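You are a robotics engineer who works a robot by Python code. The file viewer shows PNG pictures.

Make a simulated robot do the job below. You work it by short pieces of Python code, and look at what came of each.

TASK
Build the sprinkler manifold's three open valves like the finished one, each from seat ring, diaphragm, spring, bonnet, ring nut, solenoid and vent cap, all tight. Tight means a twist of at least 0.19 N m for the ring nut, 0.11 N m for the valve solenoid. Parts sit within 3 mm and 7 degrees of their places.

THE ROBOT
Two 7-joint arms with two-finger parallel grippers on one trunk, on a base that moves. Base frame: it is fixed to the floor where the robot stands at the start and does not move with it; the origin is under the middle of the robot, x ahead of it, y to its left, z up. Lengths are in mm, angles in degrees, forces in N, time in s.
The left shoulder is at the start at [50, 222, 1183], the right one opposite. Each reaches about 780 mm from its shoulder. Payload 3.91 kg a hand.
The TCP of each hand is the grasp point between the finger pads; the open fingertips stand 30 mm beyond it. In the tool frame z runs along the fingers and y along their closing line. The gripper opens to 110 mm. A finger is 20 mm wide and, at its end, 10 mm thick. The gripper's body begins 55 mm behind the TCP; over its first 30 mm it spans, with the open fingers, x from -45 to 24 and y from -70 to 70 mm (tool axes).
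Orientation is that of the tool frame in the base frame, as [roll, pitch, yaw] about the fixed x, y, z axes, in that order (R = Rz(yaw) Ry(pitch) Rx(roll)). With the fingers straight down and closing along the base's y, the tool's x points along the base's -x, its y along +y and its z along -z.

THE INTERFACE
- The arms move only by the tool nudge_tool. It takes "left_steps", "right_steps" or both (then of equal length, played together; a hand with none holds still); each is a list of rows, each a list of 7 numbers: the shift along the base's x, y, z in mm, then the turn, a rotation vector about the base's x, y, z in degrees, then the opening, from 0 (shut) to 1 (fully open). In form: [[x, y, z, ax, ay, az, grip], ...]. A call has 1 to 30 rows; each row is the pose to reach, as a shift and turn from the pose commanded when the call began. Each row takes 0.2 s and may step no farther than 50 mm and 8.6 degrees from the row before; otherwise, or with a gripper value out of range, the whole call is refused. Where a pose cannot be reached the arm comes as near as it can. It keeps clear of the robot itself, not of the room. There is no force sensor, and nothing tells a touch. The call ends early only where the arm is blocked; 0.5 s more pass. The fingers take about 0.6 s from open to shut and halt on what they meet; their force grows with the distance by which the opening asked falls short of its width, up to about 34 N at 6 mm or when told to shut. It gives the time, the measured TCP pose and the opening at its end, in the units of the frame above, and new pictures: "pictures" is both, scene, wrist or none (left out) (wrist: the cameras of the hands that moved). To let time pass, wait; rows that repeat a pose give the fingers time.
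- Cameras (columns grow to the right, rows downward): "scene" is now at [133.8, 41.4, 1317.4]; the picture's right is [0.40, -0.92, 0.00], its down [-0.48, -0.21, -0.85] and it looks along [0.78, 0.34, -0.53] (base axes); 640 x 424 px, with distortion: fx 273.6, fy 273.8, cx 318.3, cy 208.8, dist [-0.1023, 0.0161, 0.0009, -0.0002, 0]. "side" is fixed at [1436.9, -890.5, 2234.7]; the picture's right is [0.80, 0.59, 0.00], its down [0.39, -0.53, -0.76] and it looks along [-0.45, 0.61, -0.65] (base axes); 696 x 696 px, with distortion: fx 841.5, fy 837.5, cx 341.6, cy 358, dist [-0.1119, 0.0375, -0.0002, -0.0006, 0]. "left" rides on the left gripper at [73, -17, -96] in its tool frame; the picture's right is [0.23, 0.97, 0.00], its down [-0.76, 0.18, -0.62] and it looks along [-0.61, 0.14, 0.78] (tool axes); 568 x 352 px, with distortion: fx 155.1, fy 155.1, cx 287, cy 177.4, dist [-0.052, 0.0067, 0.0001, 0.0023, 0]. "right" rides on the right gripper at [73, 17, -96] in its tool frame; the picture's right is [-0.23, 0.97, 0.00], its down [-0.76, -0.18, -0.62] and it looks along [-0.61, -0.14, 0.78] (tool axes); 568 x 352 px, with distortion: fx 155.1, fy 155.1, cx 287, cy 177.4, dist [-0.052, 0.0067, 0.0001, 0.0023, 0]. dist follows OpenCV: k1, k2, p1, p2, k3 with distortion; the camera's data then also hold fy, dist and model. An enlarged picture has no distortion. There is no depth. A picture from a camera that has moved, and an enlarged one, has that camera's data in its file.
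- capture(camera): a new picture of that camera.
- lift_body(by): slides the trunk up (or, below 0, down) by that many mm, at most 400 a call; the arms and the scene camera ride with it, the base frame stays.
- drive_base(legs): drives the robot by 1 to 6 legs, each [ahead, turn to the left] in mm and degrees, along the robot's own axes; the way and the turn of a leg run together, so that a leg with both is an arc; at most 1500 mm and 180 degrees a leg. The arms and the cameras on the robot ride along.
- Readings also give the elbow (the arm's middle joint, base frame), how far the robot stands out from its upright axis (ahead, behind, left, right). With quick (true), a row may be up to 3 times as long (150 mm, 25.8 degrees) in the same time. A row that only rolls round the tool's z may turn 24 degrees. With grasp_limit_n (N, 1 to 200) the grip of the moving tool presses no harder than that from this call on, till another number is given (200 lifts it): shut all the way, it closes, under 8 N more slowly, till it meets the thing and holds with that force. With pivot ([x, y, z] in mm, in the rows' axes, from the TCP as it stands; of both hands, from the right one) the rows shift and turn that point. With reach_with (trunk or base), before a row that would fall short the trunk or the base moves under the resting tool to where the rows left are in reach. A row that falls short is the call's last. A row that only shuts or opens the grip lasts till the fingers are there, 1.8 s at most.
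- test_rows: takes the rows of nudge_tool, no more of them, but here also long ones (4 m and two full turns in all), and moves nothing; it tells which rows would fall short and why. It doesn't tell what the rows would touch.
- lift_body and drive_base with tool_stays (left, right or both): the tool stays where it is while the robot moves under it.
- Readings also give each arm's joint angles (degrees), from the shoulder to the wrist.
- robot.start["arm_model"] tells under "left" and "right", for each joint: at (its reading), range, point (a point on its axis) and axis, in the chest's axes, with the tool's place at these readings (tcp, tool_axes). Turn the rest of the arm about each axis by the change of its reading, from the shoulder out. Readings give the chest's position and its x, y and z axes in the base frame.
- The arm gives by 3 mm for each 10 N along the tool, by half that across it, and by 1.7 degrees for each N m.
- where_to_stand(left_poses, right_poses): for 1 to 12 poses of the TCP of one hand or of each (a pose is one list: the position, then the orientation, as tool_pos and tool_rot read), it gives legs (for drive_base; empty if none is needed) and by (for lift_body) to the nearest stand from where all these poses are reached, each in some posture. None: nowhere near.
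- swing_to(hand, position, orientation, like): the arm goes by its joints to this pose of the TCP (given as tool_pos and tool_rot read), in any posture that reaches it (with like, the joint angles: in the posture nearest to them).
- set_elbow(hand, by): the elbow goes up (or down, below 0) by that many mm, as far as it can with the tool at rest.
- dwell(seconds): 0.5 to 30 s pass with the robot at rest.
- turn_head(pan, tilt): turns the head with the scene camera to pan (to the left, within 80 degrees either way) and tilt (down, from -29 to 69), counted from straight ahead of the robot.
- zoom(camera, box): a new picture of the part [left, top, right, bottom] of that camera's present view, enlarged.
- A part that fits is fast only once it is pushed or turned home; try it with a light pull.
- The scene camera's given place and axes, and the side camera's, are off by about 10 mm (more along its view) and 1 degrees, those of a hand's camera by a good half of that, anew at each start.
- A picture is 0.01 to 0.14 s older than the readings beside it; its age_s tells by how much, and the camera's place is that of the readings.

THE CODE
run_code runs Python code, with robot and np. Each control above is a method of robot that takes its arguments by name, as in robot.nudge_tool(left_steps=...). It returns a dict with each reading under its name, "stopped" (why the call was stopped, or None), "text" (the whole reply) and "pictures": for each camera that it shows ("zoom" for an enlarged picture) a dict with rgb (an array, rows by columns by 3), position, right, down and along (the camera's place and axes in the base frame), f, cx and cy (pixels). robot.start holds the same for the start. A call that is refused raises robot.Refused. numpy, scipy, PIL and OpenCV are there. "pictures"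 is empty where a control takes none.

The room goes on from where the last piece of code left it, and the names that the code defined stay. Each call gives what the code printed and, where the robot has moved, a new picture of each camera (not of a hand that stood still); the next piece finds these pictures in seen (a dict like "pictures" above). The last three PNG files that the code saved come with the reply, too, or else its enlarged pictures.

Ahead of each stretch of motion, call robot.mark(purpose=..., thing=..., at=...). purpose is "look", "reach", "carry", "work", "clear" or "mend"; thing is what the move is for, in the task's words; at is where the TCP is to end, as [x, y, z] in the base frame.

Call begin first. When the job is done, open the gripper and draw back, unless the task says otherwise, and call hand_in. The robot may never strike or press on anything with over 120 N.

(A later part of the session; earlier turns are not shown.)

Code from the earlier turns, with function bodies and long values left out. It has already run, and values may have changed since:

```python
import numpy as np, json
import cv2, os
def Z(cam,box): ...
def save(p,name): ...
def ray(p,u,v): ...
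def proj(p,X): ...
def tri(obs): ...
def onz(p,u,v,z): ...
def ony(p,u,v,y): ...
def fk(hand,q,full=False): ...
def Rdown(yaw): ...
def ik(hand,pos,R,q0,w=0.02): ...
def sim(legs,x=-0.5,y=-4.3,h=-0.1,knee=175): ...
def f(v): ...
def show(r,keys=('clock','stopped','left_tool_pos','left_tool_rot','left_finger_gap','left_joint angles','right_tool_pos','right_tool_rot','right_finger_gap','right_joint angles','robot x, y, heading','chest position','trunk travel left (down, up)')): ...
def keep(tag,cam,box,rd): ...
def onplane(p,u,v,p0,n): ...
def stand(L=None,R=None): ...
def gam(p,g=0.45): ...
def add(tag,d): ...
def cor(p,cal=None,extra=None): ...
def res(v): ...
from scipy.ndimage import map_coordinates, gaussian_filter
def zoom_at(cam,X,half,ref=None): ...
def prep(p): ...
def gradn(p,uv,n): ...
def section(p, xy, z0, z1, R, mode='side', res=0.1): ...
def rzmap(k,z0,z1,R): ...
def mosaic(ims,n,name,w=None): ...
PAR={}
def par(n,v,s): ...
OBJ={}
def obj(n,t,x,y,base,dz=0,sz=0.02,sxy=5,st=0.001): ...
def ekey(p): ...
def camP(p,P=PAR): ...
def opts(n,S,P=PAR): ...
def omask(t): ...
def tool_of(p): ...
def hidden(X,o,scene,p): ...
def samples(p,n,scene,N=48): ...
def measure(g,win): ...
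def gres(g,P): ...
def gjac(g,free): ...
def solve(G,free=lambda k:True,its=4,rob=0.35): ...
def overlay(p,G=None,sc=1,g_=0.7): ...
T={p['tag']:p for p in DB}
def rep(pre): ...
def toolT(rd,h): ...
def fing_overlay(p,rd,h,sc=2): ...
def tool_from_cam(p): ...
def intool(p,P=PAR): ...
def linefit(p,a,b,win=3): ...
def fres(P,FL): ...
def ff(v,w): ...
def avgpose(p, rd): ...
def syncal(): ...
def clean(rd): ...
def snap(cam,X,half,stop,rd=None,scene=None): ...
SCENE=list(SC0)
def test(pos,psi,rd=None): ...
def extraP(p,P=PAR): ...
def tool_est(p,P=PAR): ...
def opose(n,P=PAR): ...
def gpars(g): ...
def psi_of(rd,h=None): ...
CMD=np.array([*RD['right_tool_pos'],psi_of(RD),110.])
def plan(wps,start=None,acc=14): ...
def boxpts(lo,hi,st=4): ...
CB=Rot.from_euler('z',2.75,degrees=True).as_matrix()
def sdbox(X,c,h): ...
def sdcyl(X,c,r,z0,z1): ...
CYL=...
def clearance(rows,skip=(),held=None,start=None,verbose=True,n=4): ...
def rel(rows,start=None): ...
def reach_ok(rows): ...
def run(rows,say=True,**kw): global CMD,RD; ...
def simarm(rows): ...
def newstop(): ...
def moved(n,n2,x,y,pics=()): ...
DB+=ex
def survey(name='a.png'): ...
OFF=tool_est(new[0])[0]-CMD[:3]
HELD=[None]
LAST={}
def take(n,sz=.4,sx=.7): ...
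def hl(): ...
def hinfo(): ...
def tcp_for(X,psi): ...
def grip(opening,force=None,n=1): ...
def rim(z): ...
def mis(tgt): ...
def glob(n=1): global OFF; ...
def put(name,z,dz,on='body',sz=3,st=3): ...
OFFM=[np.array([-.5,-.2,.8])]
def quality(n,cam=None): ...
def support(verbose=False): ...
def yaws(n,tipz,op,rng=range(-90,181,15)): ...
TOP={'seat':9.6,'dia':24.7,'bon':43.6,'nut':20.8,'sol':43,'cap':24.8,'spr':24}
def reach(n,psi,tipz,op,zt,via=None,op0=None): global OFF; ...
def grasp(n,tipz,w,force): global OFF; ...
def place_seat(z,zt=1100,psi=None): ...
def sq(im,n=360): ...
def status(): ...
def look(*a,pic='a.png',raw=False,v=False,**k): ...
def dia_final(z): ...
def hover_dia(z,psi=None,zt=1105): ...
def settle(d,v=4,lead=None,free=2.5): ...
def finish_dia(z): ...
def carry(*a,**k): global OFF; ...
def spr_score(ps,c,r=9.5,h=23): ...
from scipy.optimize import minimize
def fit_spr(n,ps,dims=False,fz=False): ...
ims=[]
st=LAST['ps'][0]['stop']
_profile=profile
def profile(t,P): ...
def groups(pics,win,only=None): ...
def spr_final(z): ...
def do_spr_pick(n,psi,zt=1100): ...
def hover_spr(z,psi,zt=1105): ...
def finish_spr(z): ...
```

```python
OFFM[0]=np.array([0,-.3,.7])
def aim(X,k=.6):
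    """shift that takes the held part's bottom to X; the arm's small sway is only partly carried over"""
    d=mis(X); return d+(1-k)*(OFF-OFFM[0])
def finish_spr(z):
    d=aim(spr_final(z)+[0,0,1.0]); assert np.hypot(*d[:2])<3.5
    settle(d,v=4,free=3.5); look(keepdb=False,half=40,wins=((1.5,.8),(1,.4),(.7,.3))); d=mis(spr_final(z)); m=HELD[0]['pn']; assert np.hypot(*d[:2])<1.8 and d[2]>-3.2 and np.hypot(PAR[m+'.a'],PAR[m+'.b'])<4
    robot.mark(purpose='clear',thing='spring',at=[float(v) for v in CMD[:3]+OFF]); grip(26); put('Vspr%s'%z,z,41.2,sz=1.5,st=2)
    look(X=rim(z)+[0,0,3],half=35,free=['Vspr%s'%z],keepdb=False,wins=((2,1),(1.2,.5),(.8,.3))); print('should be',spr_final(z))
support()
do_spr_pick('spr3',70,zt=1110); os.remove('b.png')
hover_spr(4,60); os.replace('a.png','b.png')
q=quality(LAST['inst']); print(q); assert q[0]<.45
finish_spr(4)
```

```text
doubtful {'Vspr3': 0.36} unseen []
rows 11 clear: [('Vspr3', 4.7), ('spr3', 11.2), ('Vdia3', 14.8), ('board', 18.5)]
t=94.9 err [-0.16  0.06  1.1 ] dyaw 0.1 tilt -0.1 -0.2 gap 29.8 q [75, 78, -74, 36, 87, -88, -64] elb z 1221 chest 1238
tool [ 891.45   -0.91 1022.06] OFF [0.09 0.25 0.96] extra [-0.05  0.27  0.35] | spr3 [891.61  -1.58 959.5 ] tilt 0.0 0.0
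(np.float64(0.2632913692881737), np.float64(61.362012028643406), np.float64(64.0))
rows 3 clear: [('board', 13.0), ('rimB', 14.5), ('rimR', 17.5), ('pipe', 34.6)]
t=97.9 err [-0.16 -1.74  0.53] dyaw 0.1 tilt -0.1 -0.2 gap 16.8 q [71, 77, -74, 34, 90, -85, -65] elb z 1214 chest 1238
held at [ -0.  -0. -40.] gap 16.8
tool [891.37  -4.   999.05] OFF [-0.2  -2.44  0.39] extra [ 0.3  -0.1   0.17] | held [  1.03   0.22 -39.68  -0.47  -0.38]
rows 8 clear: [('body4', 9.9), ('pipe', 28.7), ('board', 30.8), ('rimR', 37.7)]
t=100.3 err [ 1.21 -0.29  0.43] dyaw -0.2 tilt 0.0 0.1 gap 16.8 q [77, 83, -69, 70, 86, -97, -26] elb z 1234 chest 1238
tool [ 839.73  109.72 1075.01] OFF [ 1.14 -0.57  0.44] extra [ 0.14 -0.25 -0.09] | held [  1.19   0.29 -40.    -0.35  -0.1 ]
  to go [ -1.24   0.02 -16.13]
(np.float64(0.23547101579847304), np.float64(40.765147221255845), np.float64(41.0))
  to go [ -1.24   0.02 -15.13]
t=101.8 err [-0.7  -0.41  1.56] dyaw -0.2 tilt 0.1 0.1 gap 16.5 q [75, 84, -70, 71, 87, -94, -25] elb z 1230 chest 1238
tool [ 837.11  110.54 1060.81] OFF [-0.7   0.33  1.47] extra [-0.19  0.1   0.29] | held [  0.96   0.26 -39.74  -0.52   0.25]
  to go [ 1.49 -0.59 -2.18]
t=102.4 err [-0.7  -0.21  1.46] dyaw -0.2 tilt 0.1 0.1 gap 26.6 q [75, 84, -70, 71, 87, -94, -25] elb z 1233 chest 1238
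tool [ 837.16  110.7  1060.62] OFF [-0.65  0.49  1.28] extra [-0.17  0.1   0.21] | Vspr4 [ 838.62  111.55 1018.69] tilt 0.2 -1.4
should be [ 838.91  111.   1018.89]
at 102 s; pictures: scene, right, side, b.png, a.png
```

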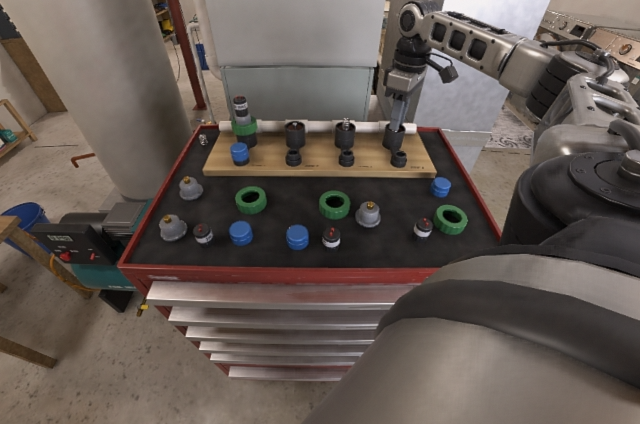

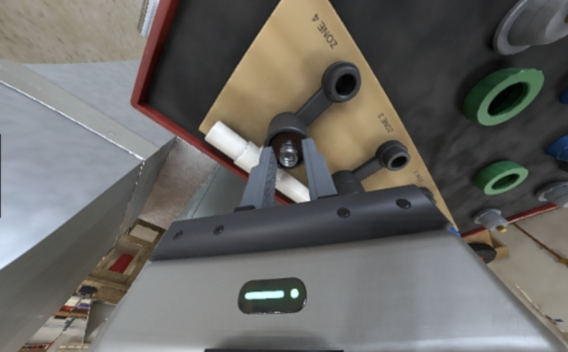

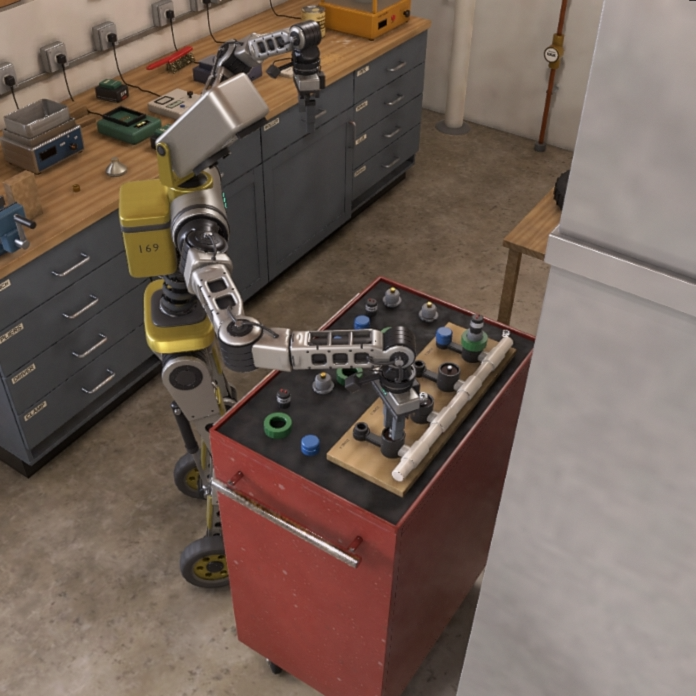

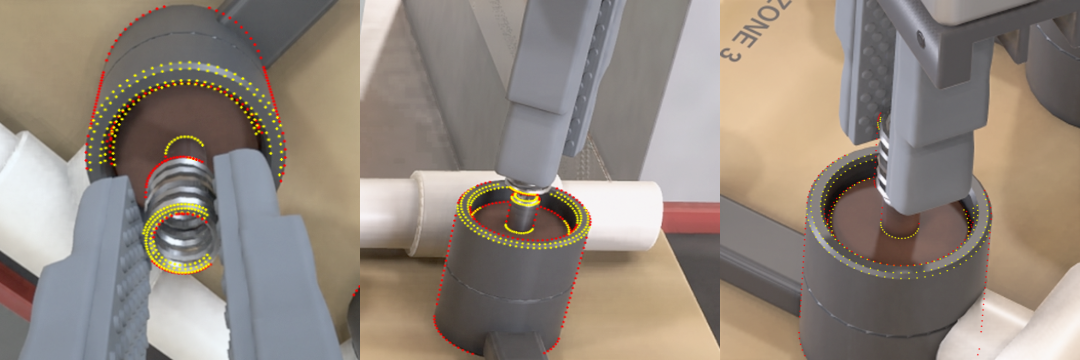

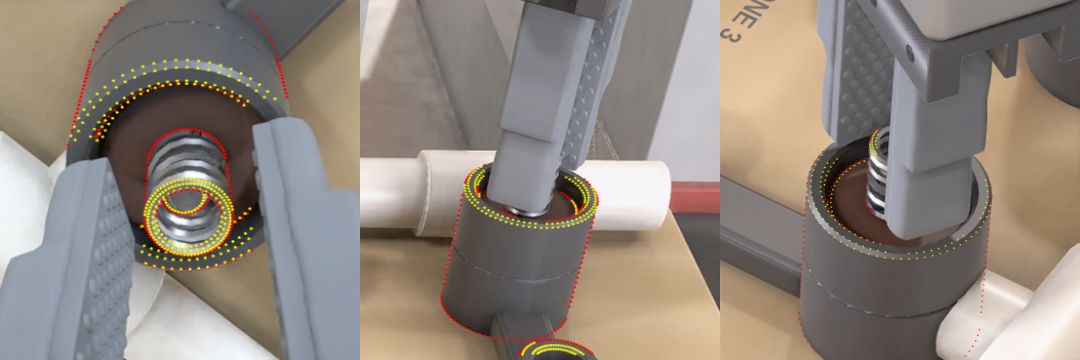

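```python
glob(1); support()
for n in('bon0','nut0','sol0','cap0'): print(n,round(PAR[n+'.z'],2),end='; ')
rep('bon.');rep('nut.');rep('sol.');rep('cap.');rep('vent.');rep('body.')
def bon_final(z): return opose('body%s'%z)[0]+[0,0,PAR['bon0.z']]
yaws('bonD',15,48,range(0,121,15))
reach('bonD',60,15,48,1112)
grasp('bonD',15,33.5,14)
carry(rim(4)+[0,0,19],60,1128,'bonnet',end=bon_final(4)); look(half=50); print(quality(LAST['inst'])); mis(bon_final(4))
```

```text
right. {'0': -0.76, '1': 3.19, '2': -2.55, '3': -0.19, '4': -0.29, '5': 0.03}
doubtful {} unseen []
bon0 43.89; nut0 38.89; sol0 76.97; cap0 14.11; bon. {'rf': 23.58, 'z1': 5.37, 'z2': 10.26, 'rb': 17.03, 'z3': 33.28, 'rs': 5.84, 'h': 43.81, 'c': 1.6}
nut. {'ro': 29.28, 'rh': 17.81, 'h': 20.86, 't': 5.04, 'c': 0.9}
sol. {'r': 13.99, 'l0': 17.35, 'l1': 29.73, 'h': 37.72, 'c': 1.8}
cap. {'r': 18.84, 'h': 24.97, 'c': 1.8, 'g': 14.5}
vent. {'rb': 17.79, 'h1': 13.5, 'ro': 13.95, 'ri': 8.81, 'h': 26.01, 'c': 1.0}
body. {'ro': 23.81, 'ri': 19.29, 'h': 47.91, 'hf': 26.02, 'c': 1.0}
bonD {0: 3, 15: 8, 30: 15, 45: 23, 60: 30, 75: 30, 90: 23, 105: 15, 120: 8}
rows 10 clear: [('Vspr4', 5.3), ('Vdia4', 14.8), ('body4', 18.8), ('bonD', 20.1)]
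t=105.6 err [ 1.54 -0.59  2.59] dyaw 0.3 tilt 0.1 0.1 gap 48.2 q [70, 99, -72, 132, 91, -87, 21] elb z 1251 chest 1234
tool [ 605.36  185.81 1044.72] OFF [ 0.79 -1.58  2.42] extra [-0.14 -0.34  0.06] | bonD [604.56 187.07 959.41] tilt 0.0 0.0
rows 5 clear: [('nutB', 29.3), ('solB', 39.7), ('rimF', 68.0), ('solC', 74.9)]
t=108.1 err [ 1.05 -0.8  -0.09] dyaw 0.2 tilt 0.1 0.0 gap 33.5 q [65, 97, -76, 131, 85, -80, 22] elb z 1248 chest 1234
held at [ -0.   0. -45.] gap 33.5
rows 11 clear: [('Vspr4', 1.7), ('Vdia4', 11.9), ('body4', 17.9), ('nutB', 23.9)]
t=111.1 err [-0.27 -0.23  1.61] dyaw 0.2 tilt 0.1 0.1 gap 33.7 q [68, 82, -56, 70, 83, -101, -26] elb z 1230 chest 1238
tool [ 837.69  110.53 1089.19] OFF [-0.78 -0.8   1.3 ] extra [-0.25 -0.12  0.43] | held [ -0.7    0.02 -44.68   0.15   1.04]
(np.float64(0.24028000252429366), np.float64(113.95113125672528), np.float64(125.35))
  to go [  1.26   0.67 -23.44]
at 111 s; pictures: scene, right, side, a.png
```

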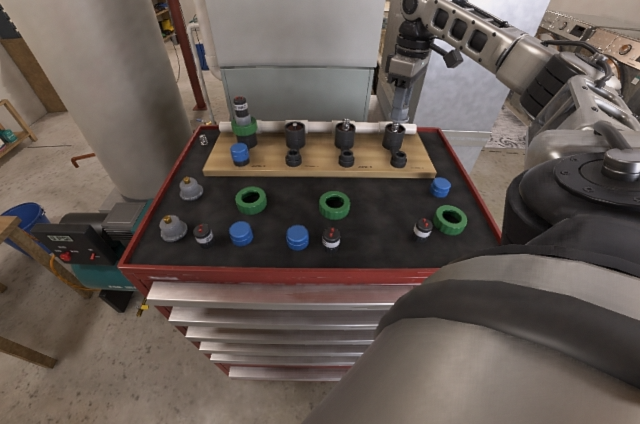

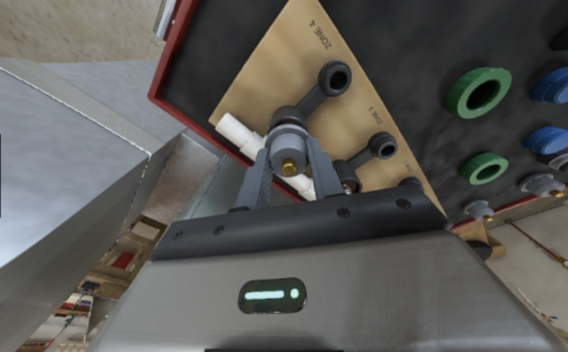

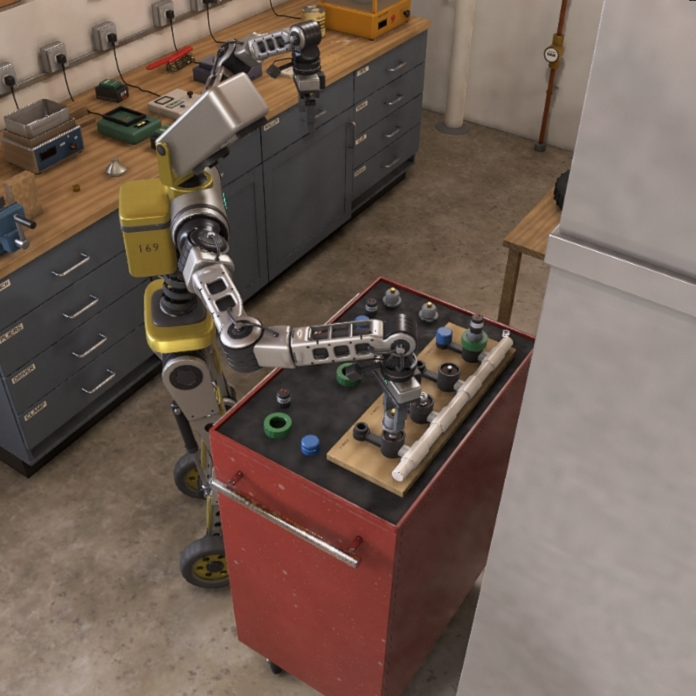

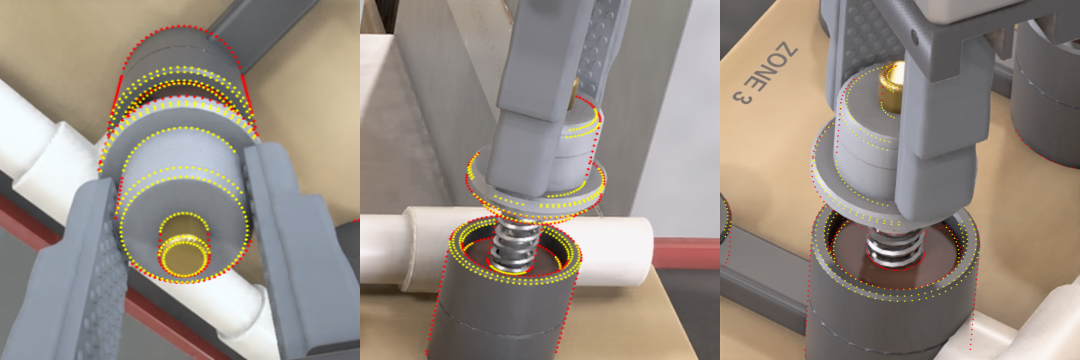

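```python
def finish_bon(z,mid=True):
    if mid:
        d=aim(rim(z)+[0,0,1.5]); assert np.hypot(*d[:2])<3.5; settle(d,v=6,free=4); look(keepdb=False,half=50)
    d=aim(bon_final(z),.75); assert np.hypot(*d[:2])<3.5 and d[2]>-10
    settle(d,v=4,free=1.5); look(keepdb=False,half=50); d=mis(bon_final(z)); m=HELD[0]['pn']; assert np.hypot(*d[:2])<1.3 and d[2]>-2 and np.hypot(PAR[m+'.a'],PAR[m+'.b'])<3
    robot.mark(purpose='clear',thing='bonnet',at=[float(v) for v in CMD[:3]+OFF]); grip(46); put('Vbon%s'%z,z,PAR['bon0.z'],sz=1.5,st=2)
    for n in('Vseat','Vdia','Vspr'): SCENE.remove(n+str(z))
    look(X=rim(z)+[0,0,10],half=45,free=['Vbon%s'%z],keepdb=False,wins=((2,1),(1.2,.5),(.8,.3))); print('should be',bon_final(z))
finish_bon(4)
```

```text
to go [  1.26   0.67 -17.91]
t=112.2 err [ 0.18 -1.45 -0.01] dyaw 0.2 tilt 0.1 0.0 gap 33.7 q [66, 82, -57, 70, 84, -97, -26] elb z 1226 chest 1238
tool [ 838.4   111.04 1070.81] OFF [-0.91 -0.91  0.79] extra [-0.95  0.28  0.84] | held [ -0.81   0.01 -44.12   0.32   0.66]
  to go [ 0.68  0.35 -5.61]
t=113.2 err [ 0.79 -0.75  0.71] dyaw 0.2 tilt 0.1 0.0 gap 33.7 q [65, 82, -57, 70, 84, -96, -26] elb z 1223 chest 1238
tool [ 839.61  111.4  1064.93] OFF [-0.1  -0.85  0.63] extra [-0.7   0.03  0.85] | held [ -0.81   0.06 -43.93   0.17   0.18]
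  to go [-0.51 -0.05  0.08]
t=113.8 err [ 0.69 -0.85  1.21] dyaw 0.2 tilt 0.1 0.1 gap 45.3 q [65, 82, -57, 70, 84, -96, -26] elb z 1223 chest 1238
tool [ 839.73  111.42 1065.12] OFF [ 0.03 -0.83  0.83] extra [-0.52  0.13  0.54] | Vbon4 [ 839.04  110.58 1020.37] tilt -0.0 0.1
should be [ 838.7   110.65 1021.07]
at 114 s; pictures: scene, right, side, a.png
```

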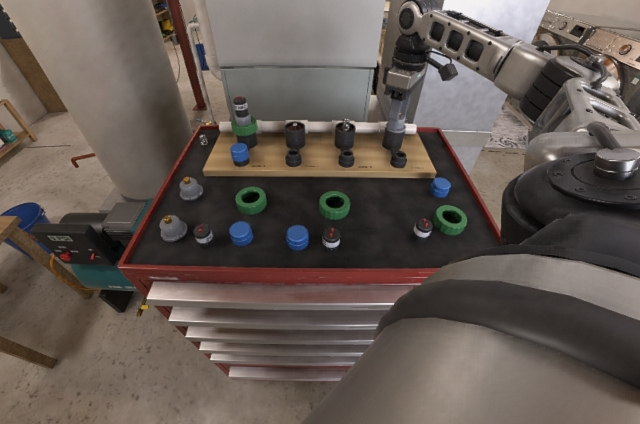

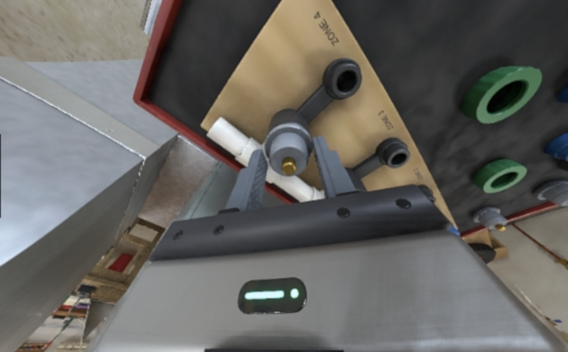

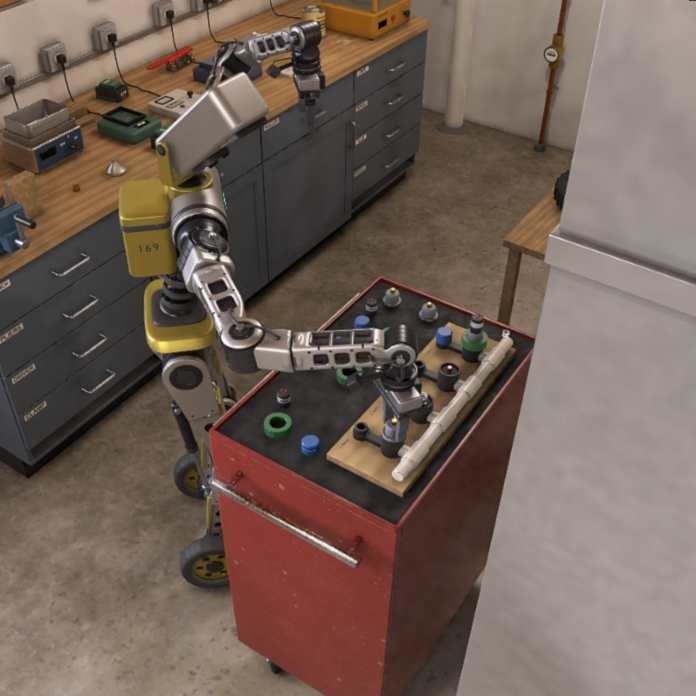

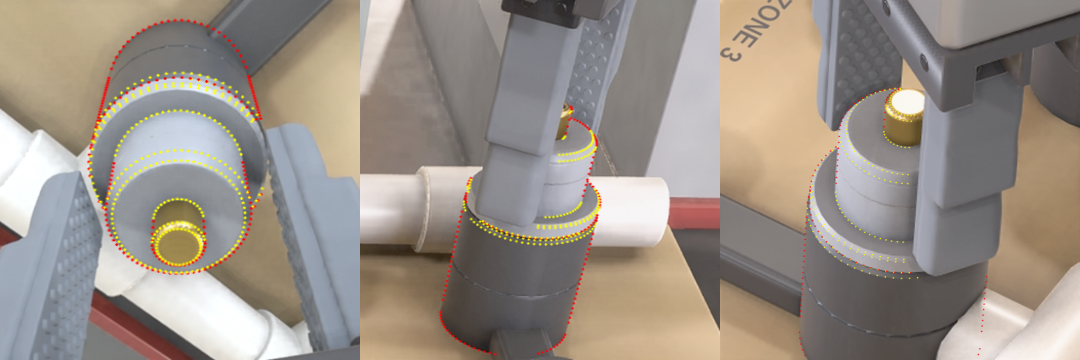

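```python
support(); yaws('bonA',15,48,range(0,121,15))
reach('bonA',75,15,48,1125)
grasp('bonA',15,33.5,14)
carry(rim(3)+[0,0,19.5],60,1128,'bonnet',end=bon_final(3)); look(half=50); q=quality(LAST['inst']); assert q[0]<.45
finish_bon(3)
```

```text
doubtful {} unseen []
bonA {0: 15, 15: 18, 30: 23, 45: 26, 60: 31, 75: 30, 90: 31, 105: 30, 120: 27}
rows 17 clear: [('Vbon4', 5.7), ('bonA', 19.7), ('body4', 24.2), ('pipe', 30.0)]
t=117.8 err [ 2.2  -1.28  1.7 ] dyaw 0.3 tilt 0.1 0.0 gap 48.7 q [83, 24, -80, 82, 82, -96, 29] elb z 1204 chest 1235
tool [ 551.51  540.57 1043.44] OFF [ 1.51 -1.22  1.64] extra [-0.38  0.17  0.04] | bonA [550.29 541.12 959.41] tilt 0.0 0.0
rows 5 clear: [('rimF', 28.8), ('rimL', 37.1), ('bonB', 46.1), ('solA', 49.5)]
t=120.3 err [-0.33 -1.45  1.58] dyaw 0.3 tilt 0.1 0.0 gap 33.8 q [79, 24, -81, 81, 79, -93, 29] elb z 1186 chest 1235
held at [ -0.  -0. -45.] gap 33.8
rows 15 clear: [('Vspr3', 2.2), ('Vdia3', 12.3), ('body3', 18.3), ('pipe', 26.6)]
t=124.1 err [ 0.97 -1.29 -0.05] dyaw -0.1 tilt -0.2 -0.1 gap 33.9 q [86, 68, -77, 68, 85, -98, -14] elb z 1238 chest 1244
tool [ 832.86  228.04 1089.08] OFF [ 0.33 -1.24  0.83] extra [0.13 0.21 0.62] | held [  0.23   0.11 -45.18   0.06  -0.01]
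  to go [  0.41   0.11 -17.31]
t=125.4 err [ 0.27 -1.84  0.36] dyaw 0.0 tilt -0.3 0.0 gap 33.9 q [84, 69, -77, 68, 86, -96, -14] elb z 1232 chest 1244
tool [ 833.06  227.77 1071.62] OFF [ 0.23 -1.47  0.88] extra [-0.52  0.24  0.73] | held [  0.32   0.11 -45.18   0.02   0.12]
  to go [ 0.21  0.27 -5.37]
t=126.2 err [ 1.76 -1.55  1.05] dyaw 0.0 tilt -0.3 0.0 gap 33.9 q [83, 69, -78, 68, 86, -95, -14] elb z 1230 chest 1244
tool [ 833.09  228.49 1065.97] OFF [ 0.15 -0.87  0.71] extra [-0.86 -0.02  0.35] | held [  0.26   0.05 -45.28  -0.     0.22]
  to go [ 0.11 -0.4   0.38]
t=126.8 err [ 1.76 -1.45  1.05] dyaw 0.0 tilt -0.3 0.0 gap 45.8 q [83, 69, -78, 68, 86, -95, -14] elb z 1230 chest 1244
tool [ 833.11  228.58 1066.03] OFF [ 0.17 -0.77  0.78] extra [-0.85 -0.08  0.41] | Vbon3 [ 833.02  228.99 1020.22] tilt -0.1 0.1
should be [ 833.15  228.44 1021.07]
at 127 s; pictures: scene, right, side, a.png
```

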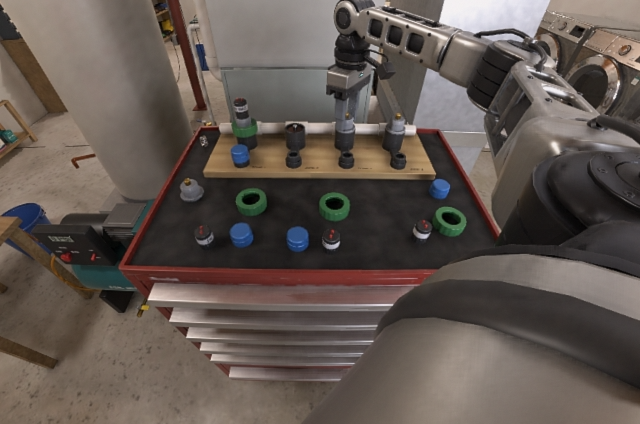

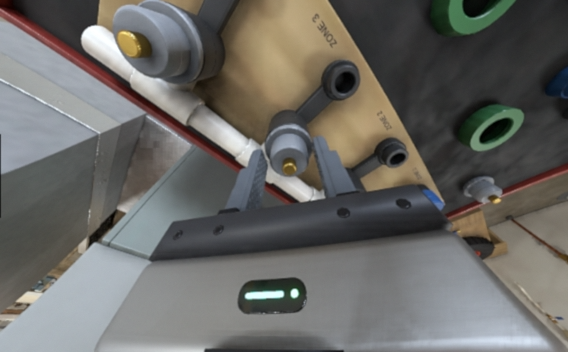

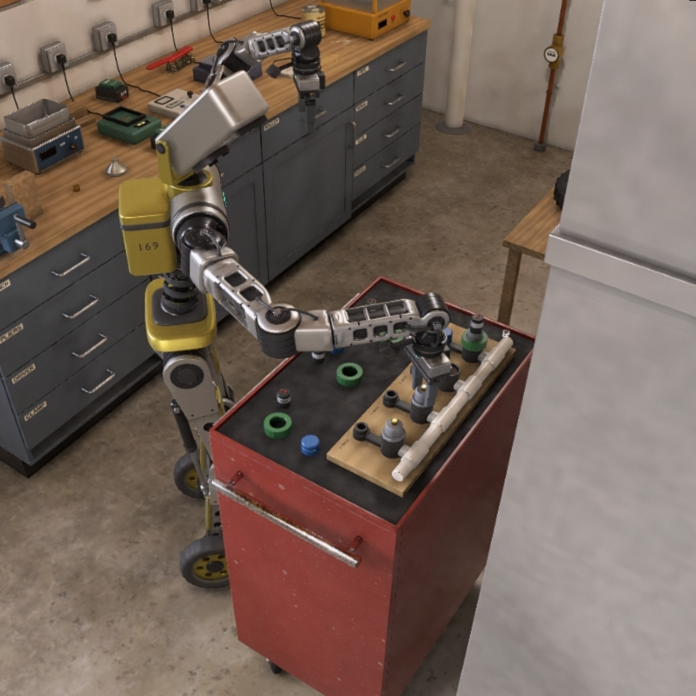

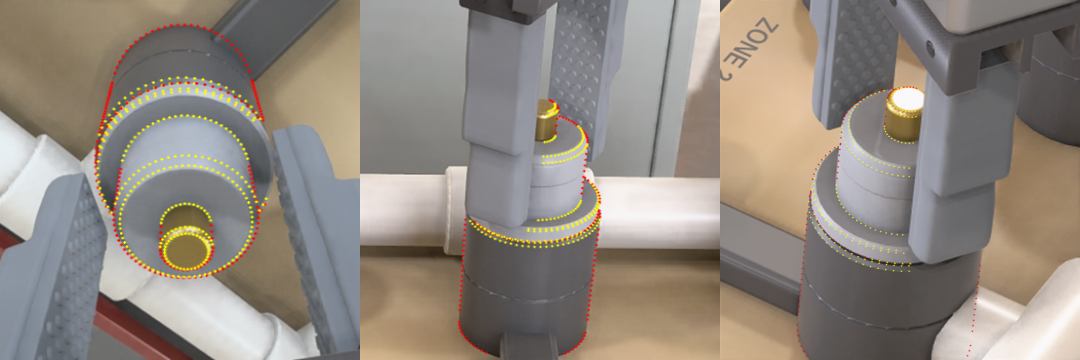

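```python
glob(1); support()
# pipe: axis and radius from the tee's outline in the side picture
p=camP(T['p0s1']); pc=cor(c_) if False else None
ps=[snap('side',[885,100,1000],60,'x'),snap('scene',[885,70,1000],50,LAST['ps'][0]['stop'])]
b4=opose('body4')[0]; ims=[]
for p in ps:
    im=gam(p,.8).copy(); q=camP(p); an=np.linspace(0,6.283,60)
    for r_,yy in((15,-62),(18,-25),(18,25)):
        X=b4+np.stack([52+r_*np.cos(an),yy+0*an,20+r_*np.sin(an)],-1)@CB.T
        for uv in proj(q,X): cv2.circle(im,tuple(np.round(uv).astype(int)),1,(255,0,0),-1)
    ims.append(sq(im,480))
mosaic(ims,2,'a.png')
yaws('nutB',7,72,range(60,211,15)); yaws('nutC',7,72,range(0,211,15))
```

```text
right. {'0': -0.76, '1': 3.16, '2': -2.49, '3': -0.19, '4': -0.29, '5': 0.04}
doubtful {} unseen []
nutB {60: 30, 75: 26, 90: 27, 105: 27, 120: 34, 135: 46, 150: 57, 165: 62, 180: 56, 195: 45, 210: 37}
nutC {0: 15, 15: 8, 30: 9, 45: 9, 60: 17, 75: 20, 90: 21, 105: 21, 120: 28, 135: 39, 150: 37, 165: 28, 180: 15, 195: 8, 210: 9}
at 127 s; pictures: a.png
```

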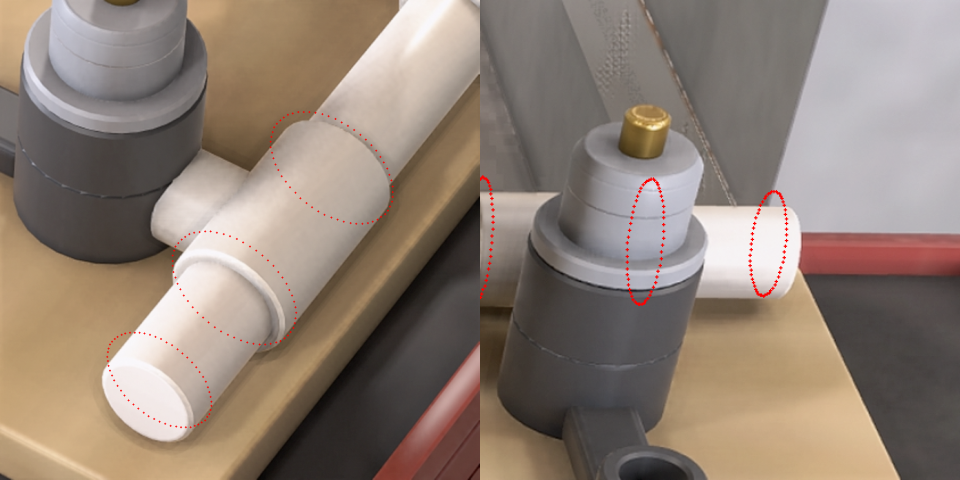

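```python
def nut_final(z): return opose('Vbon%s'%z)[0]*[1,1,0]+[0,0,PAR['board']+PAR['nut0.z']]
reach('nutB',140,5.5,72,1125)
grasp('nutB',5.5,58.5,10)
carry(nut_final(3)+[0,0,25.5],205,1135,'ring nut',end=nut_final(3),skip=['Vbon3']); look(half=55,v=True); print(quality(LAST['inst'])); mis(nut_final(3))
```

```text
rows 16 clear: [('Vbon3', 5.7), ('nutB', 10.3), ('body3', 25.4), ('table', 29.5)]
t=130.6 err [ 0.67 -0.99 -0.35] dyaw 0.0 tilt -0.1 0.3 gap 71.4 q [72, 83, -78, 121, 85, -86, -54] elb z 1231 chest 1244
tool [ 629.79  250.14 1018.  ] OFF [-0.13 -0.95 -0.76] extra [-0.33 -0.13 -0.02] | nutB [630.62 250.27 959.29] tilt 0.0 0.0
rows 3 clear: [('solB', 49.4), ('board', 57.3), ('capB', 76.9), ('vent3', 78.8)]
t=133.8 err [1.41 0.42 1.29] dyaw 0.0 tilt -0.1 0.3 gap 58.1 q [69, 82, -79, 120, 83, -83, -54] elb z 1225 chest 1244
held at [  0.   -0.  -35.5] gap 58.1
rows 14 clear: [('body3', 16.5), ('pipe', 22.2), ('solB', 48.4), ('vent3', 48.7)]
t=137.5 err [ 1.67 -0.37 -0.73] dyaw -0.1 tilt 0.0 0.0 gap 58.0 q [80, 68, -70, 68, 82, -98, -159] elb z 1226 chest 1244
tool [ 833.35  229.77 1075.2 ] OFF [ 0.72 -0.1  -1.03] extra [-1.03  0.18  0.13] | held [ -0.28   0.1  -36.81   0.04   0.1 ]
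  fit ri/body2:0.18(26) ri/vent2:0.25(90) ri/body3:0.25(22) ri/vent3:0.29(47) ri/body4:0.28(38) ri/Vbon4:0.32(18) ri/Vbon3:0.29(83) ri/hnut11s:0.23(143) sc/body3:0.23(64) sc/body4:0.16(30) sc/Vbon4:0.18(12) sc/Vbon3:0.22(92) sc/hnut11s:0.19(115) si/body2:0.20(27) si/body3:0.13(52) si/vent3:0.17(22) si/Vbon3:0.23(30) si/hnut11s:0.22(62)
(np.float64(0.22562831320559007), np.float64(143.18943499829916), np.float64(146.64999999999998))
  to go [ -0.64  -0.77 -22.45]
at 137 s; pictures: scene, right, left, side, a.png
```

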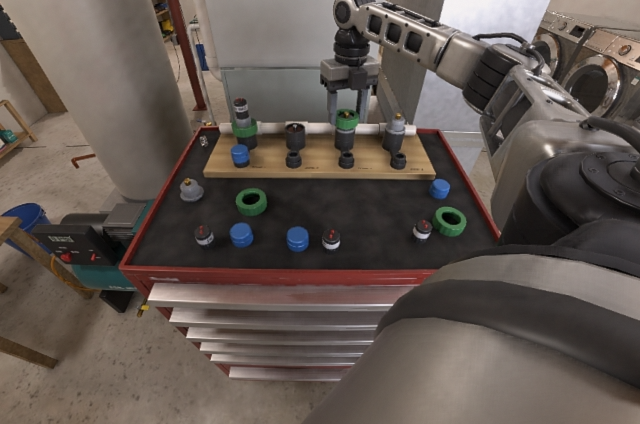

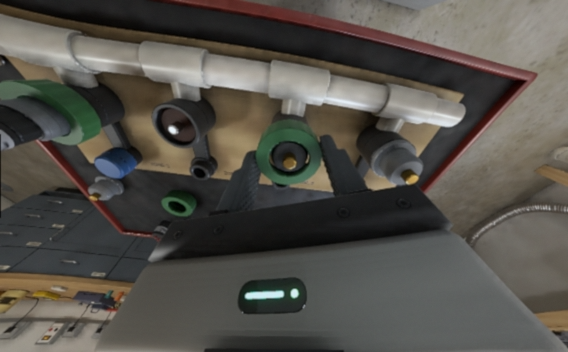

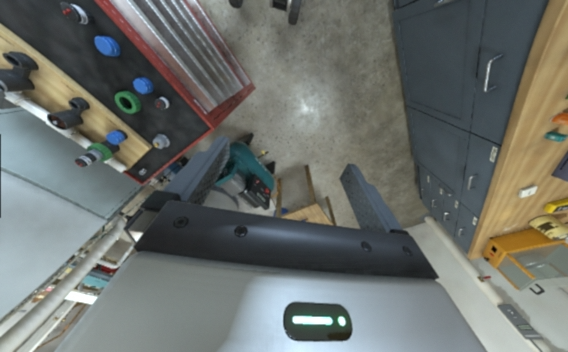

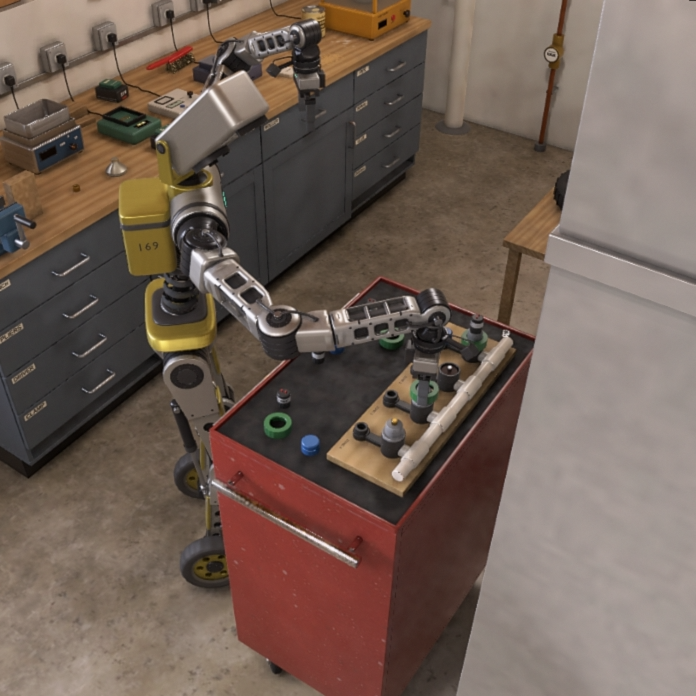

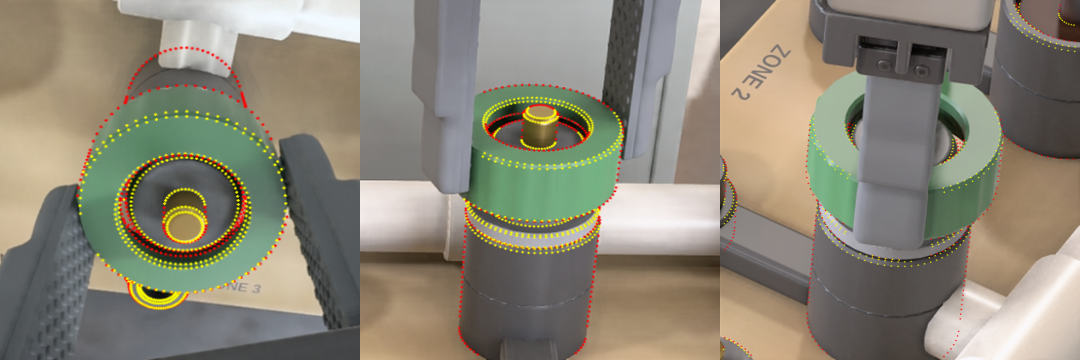

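```python
d=aim(nut_final(3)+[0,0,4.5],.7); settle(d,v=4.5,free=1.2); look(half=55,keepdb=False); mis(nut_final(3))
```

```text
to go [ -0.64  -0.77 -17.95]
t=138.6 err [ 2.81 -0.33  2.64] dyaw -0.2 tilt -0.1 0.0 gap 58.4 q [78, 68, -70, 68, 82, -96, -159] elb z 1220 chest 1244
tool [ 833.59  229.07 1059.08] OFF [ 1.51 -0.26  1.32] extra [-1.13 -0.34 -0.33] | held [  0.59   0.14 -36.62   0.15   0.  ]
  to go [-0.13  0.37 -6.51]
at 139 s; pictures: scene, right, side, a.png
```

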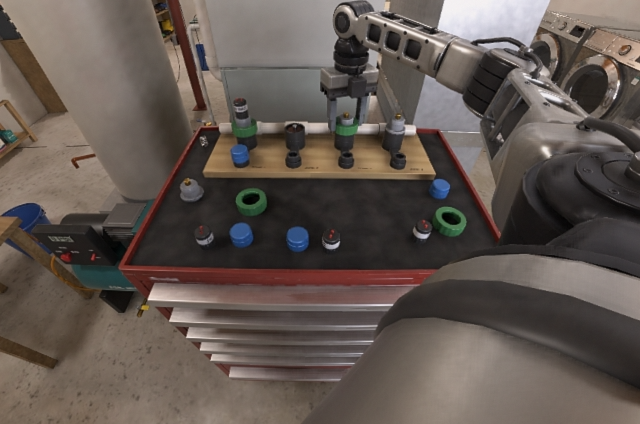

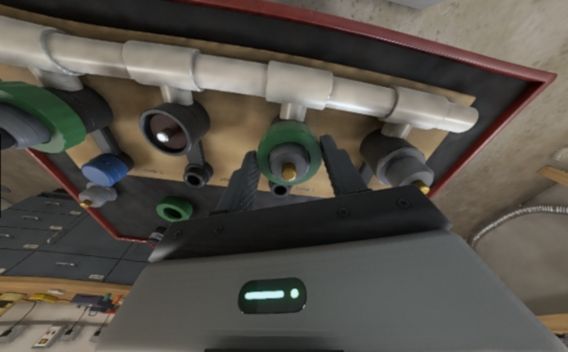

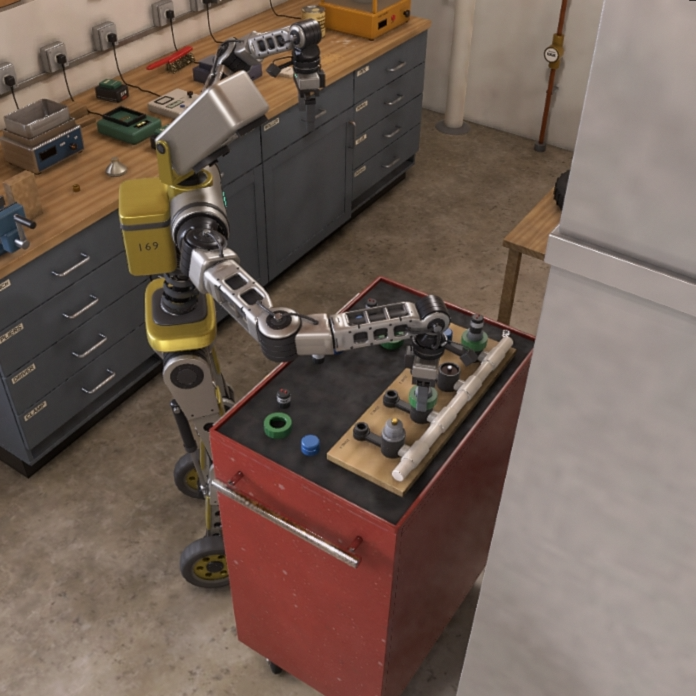

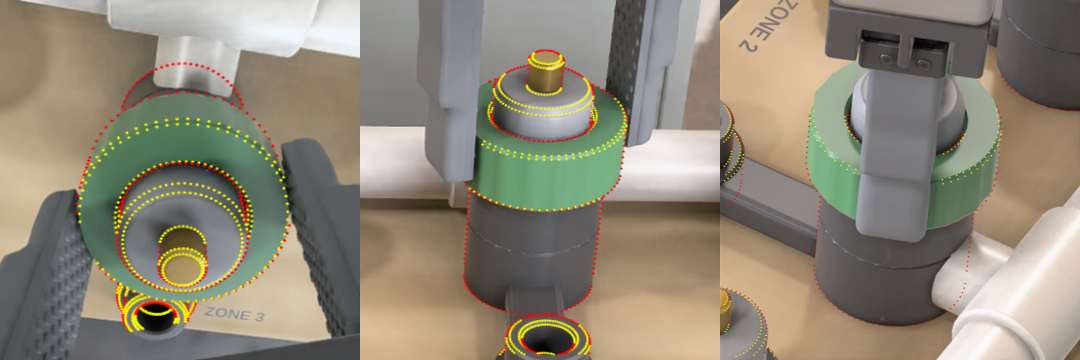

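```python
w=CMD.copy(); run([w+[0,.1,-1.5,0,0],w+[0,.2,-3,0,0]]); look(half=55,keepdb=False); mis(nut_final(3))
```

```text
t=139.2 err [ 2.61 -0.63  5.64] dyaw -0.1 tilt 0.0 -0.3 gap 58.1 q [78, 68, -70, 68, 82, -96, -158] elb z 1220 chest 1244
tool [ 833.48  228.96 1058.95] OFF [ 1.39 -0.56  4.19] extra [-0.87 -0.1  -0.32] | held [  0.5    0.17 -36.72  -0.17  -0.27]
  to go [-0.27  0.35 -6.28]
at 139 s; pictures: scene, side, a.png
```

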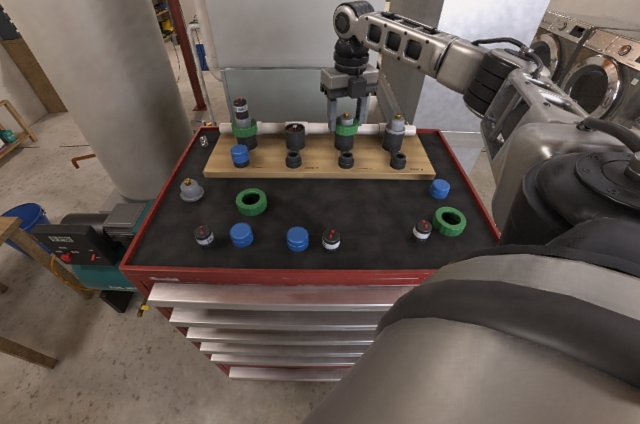

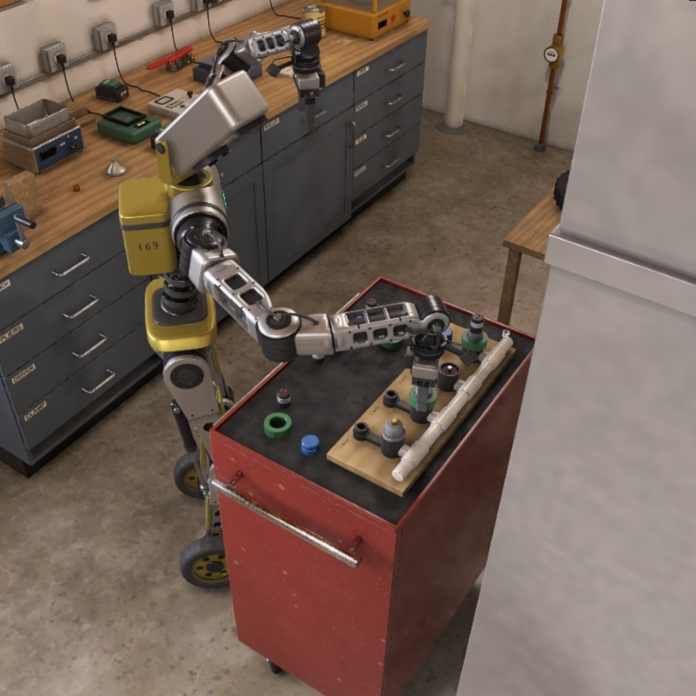

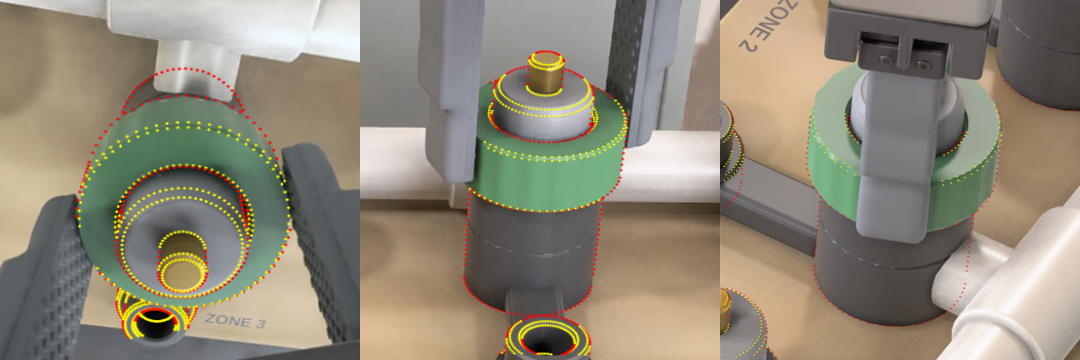

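```python
def turn(deg,dz=0,step=15):
    n=int(np.ceil(abs(deg)/step)); fr=np.arange(1,n+1)/n; w=CMD.copy()
    try: return run([w+[0,0,dz*f,-deg*f,0] for f in fr])
    except robot.Refused as e:
        print('refused',str(e)[:150]); n=int(np.ceil(abs(deg)/8.3)); return run([w+[0,0,dz*f,-deg*f,0] for f in np.arange(1,n+1)/n])
def flutes(p,n,r=None,zs=(6,9,12,15),span=60):
    """brightness round the part's wall, against azimuth in the part's frame"""
    q=camP(p); c,R=opose(n); o=(q['position']-c)@R; a0=np.arctan2(o[1],o[0]); an=a0+np.radians(np.arange(-span,span,.5)); r=r or PAR['nut.ro']; g=np.asarray(p['rgb'],float).mean(-1); s=0
    for z in zs:
        uv=proj(q,c+np.stack([r*np.cos(an),r*np.sin(an),0*an+z],-1)@R.T); s=s+map_coordinates(g,[uv[:,1],uv[:,0]],order=1)
    s=np.log(s); return np.degrees(an),s-gaussian_filter(s,20)
def phase(p,n,N,**k):
    a,s=flutes(p,n,**k); z=(s*np.hanning(len(s))*np.exp(1j*N*np.radians(a))).sum(); return np.degrees(np.angle(z))/N,abs(z)
print([(N,np.round(phase(LAST['ps'][0],LAST['inst'],N),2)) for N in(14,16,18,20,24)])
P_=[LAST['ps'][0]]
robot.mark(purpose='work',thing='ring nut',at=[float(v) for v in nut_final(3)-[0,0,hl()[2]]])
turn(120,-.6); look(half=55,keepdb=False); mis(nut_final(3)); P_.append(LAST['ps'][0])
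print([(N,np.round(phase(LAST['ps'][0],LAST['inst'],N),2)) for N in(14,16,18,20,24)])
mosaic([sq(gam(p,.5)) for p in P_],2,'b.png')
```

```text
[(14, array([11.54,  1.6 ])), (16, array([9.33, 2.16])), (18, array([6.51, 1.  ])), (20, array([-2.97,  1.  ])), (24, array([-4.05,  0.71]))]
t=141.2 err [ 2.21 -0.33  4.44] dyaw 0.2 tilt 0.3 0.3 gap 58.0 q [75, 68, -66, 68, 81, -96, -39] elb z 1214 chest 1243
tool [ 833.1   228.08 1057.9 ] OFF [ 1.02 -1.45  3.74] extra [-0.82 -0.53  0.67] | held [  0.4    0.08 -36.33   0.34   0.09]
  to go [-0.23  0.38 -5.63]
[(14, array([5.18, 0.91])), (16, array([3.69, 0.98])), (18, array([2.03, 1.11])), (20, array([0.38, 1.29])), (24, array([-0.9 ,  0.57]))]
at 141 s; pictures: scene, right, side, a.png, b.png
```

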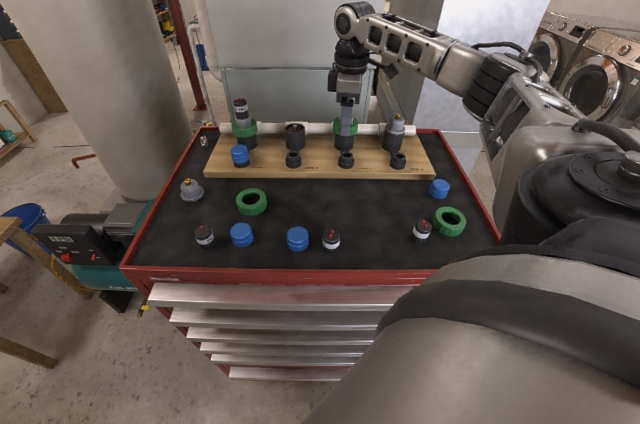

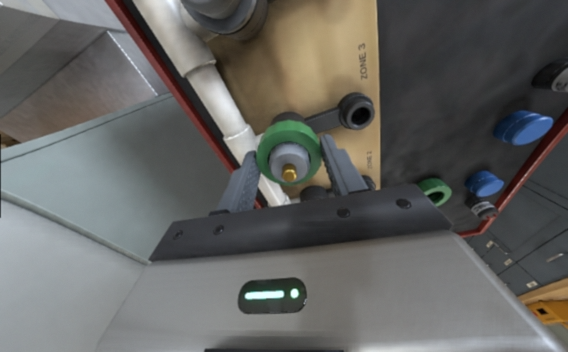

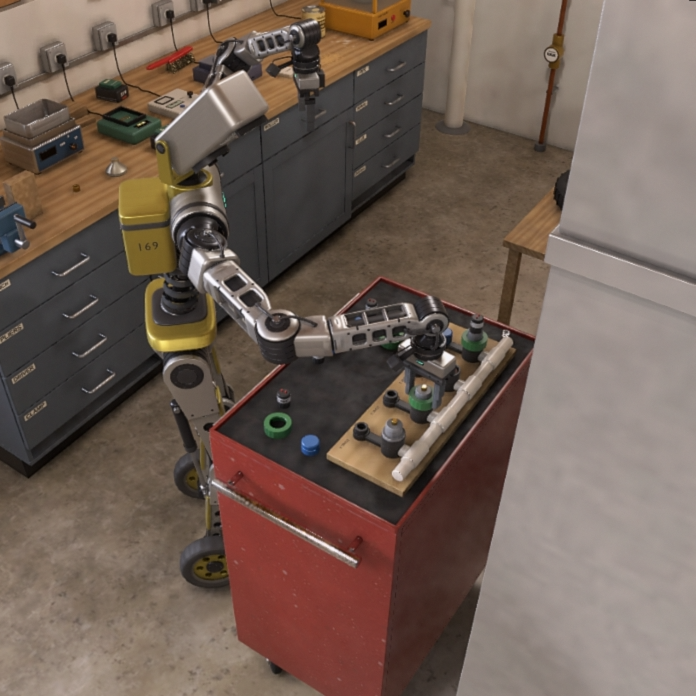

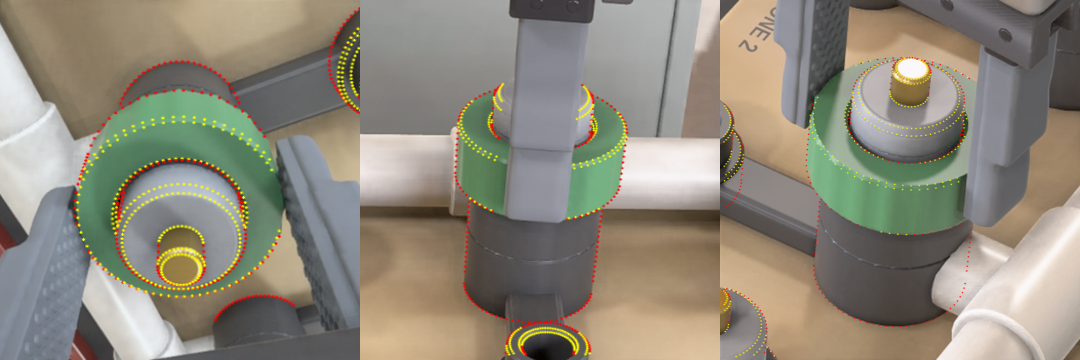

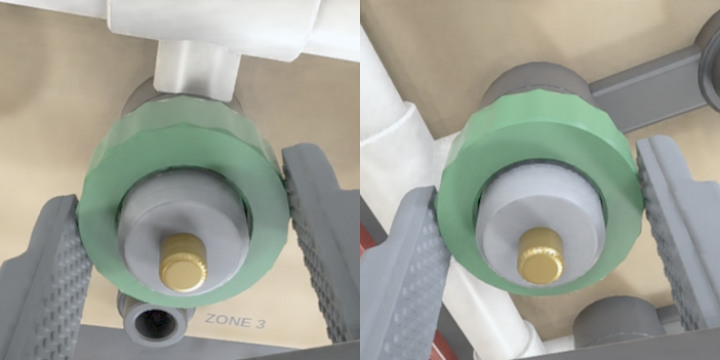

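```python
def lobes(p,n,Ns=(14,16,18,20,24)):
    """phase of the nut's flutes in the hand, from its outline"""
    g=samples(p,n,p['scene'],N=360); m=(g['W']>.5)&(g['S'][:,1]==0)&np.isin(g['S'][:,0],(1,2,3,4))
    for k in('S','W','uv','N'): g[k]=g[k][m]
    measure(g,.9); r=gres(g,PAR)/g['k']; a=g['S'][:,2]; out=[]
    for N in Ns:
        A=np.stack([np.cos(N*a),np.sin(N*a),a*0+1,np.cos(a),np.sin(a),np.cos(2*a),np.sin(2*a)],-1)*np.sqrt(g['w'])[:,None]; x=np.linalg.lstsq(A,r*np.sqrt(g['w']),rcond=None)[0]
        out.append((N,round(float(np.degrees(np.arctan2(x[1],x[0]))/N),1),round(float(np.hypot(x[0],x[1])),2)))
    return out
for p in P_: print(lobes(p,p['scene'][-1]))
turn(204,-1.3,17); look(half=55,keepdb=False); mis(nut_final(3)); P_.append(LAST['ps'][0]); print(lobes(P_[-1],LAST['inst']))
```

```text
[(14, 0.1, 0.06), (16, -8.6, 0.02), (18, 7.3, 0.12), (20, 5.5, 0.07), (24, 3.4, 0.01)]
[(14, -0.3, 0.08), (16, 9.6, 0.04), (18, 7.0, 0.13), (20, 6.1, 0.07), (24, 4.3, 0.02)]
t=143.9 err [ 2.61 -0.63  3.44] dyaw 0.1 tilt -0.2 -0.2 gap 58.0 q [73, 68, -64, 68, 80, -97, 165] elb z 1211 chest 1243
tool [ 833.08  229.01 1056.15] OFF [ 0.99 -0.52  3.29] extra [-1.29  0.4   0.07] | held [  0.43   0.22 -35.73  -0.3   -0.29]
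  to go [-0.2   0.37 -4.48]
[(14, 1.8, 0.04), (16, 10.5, 0.08), (18, 6.3, 0.1), (20, 6.6, 0.04), (24, 0.7, 0.0)]
at 144 s; pictures: scene, right, side, a.png
```

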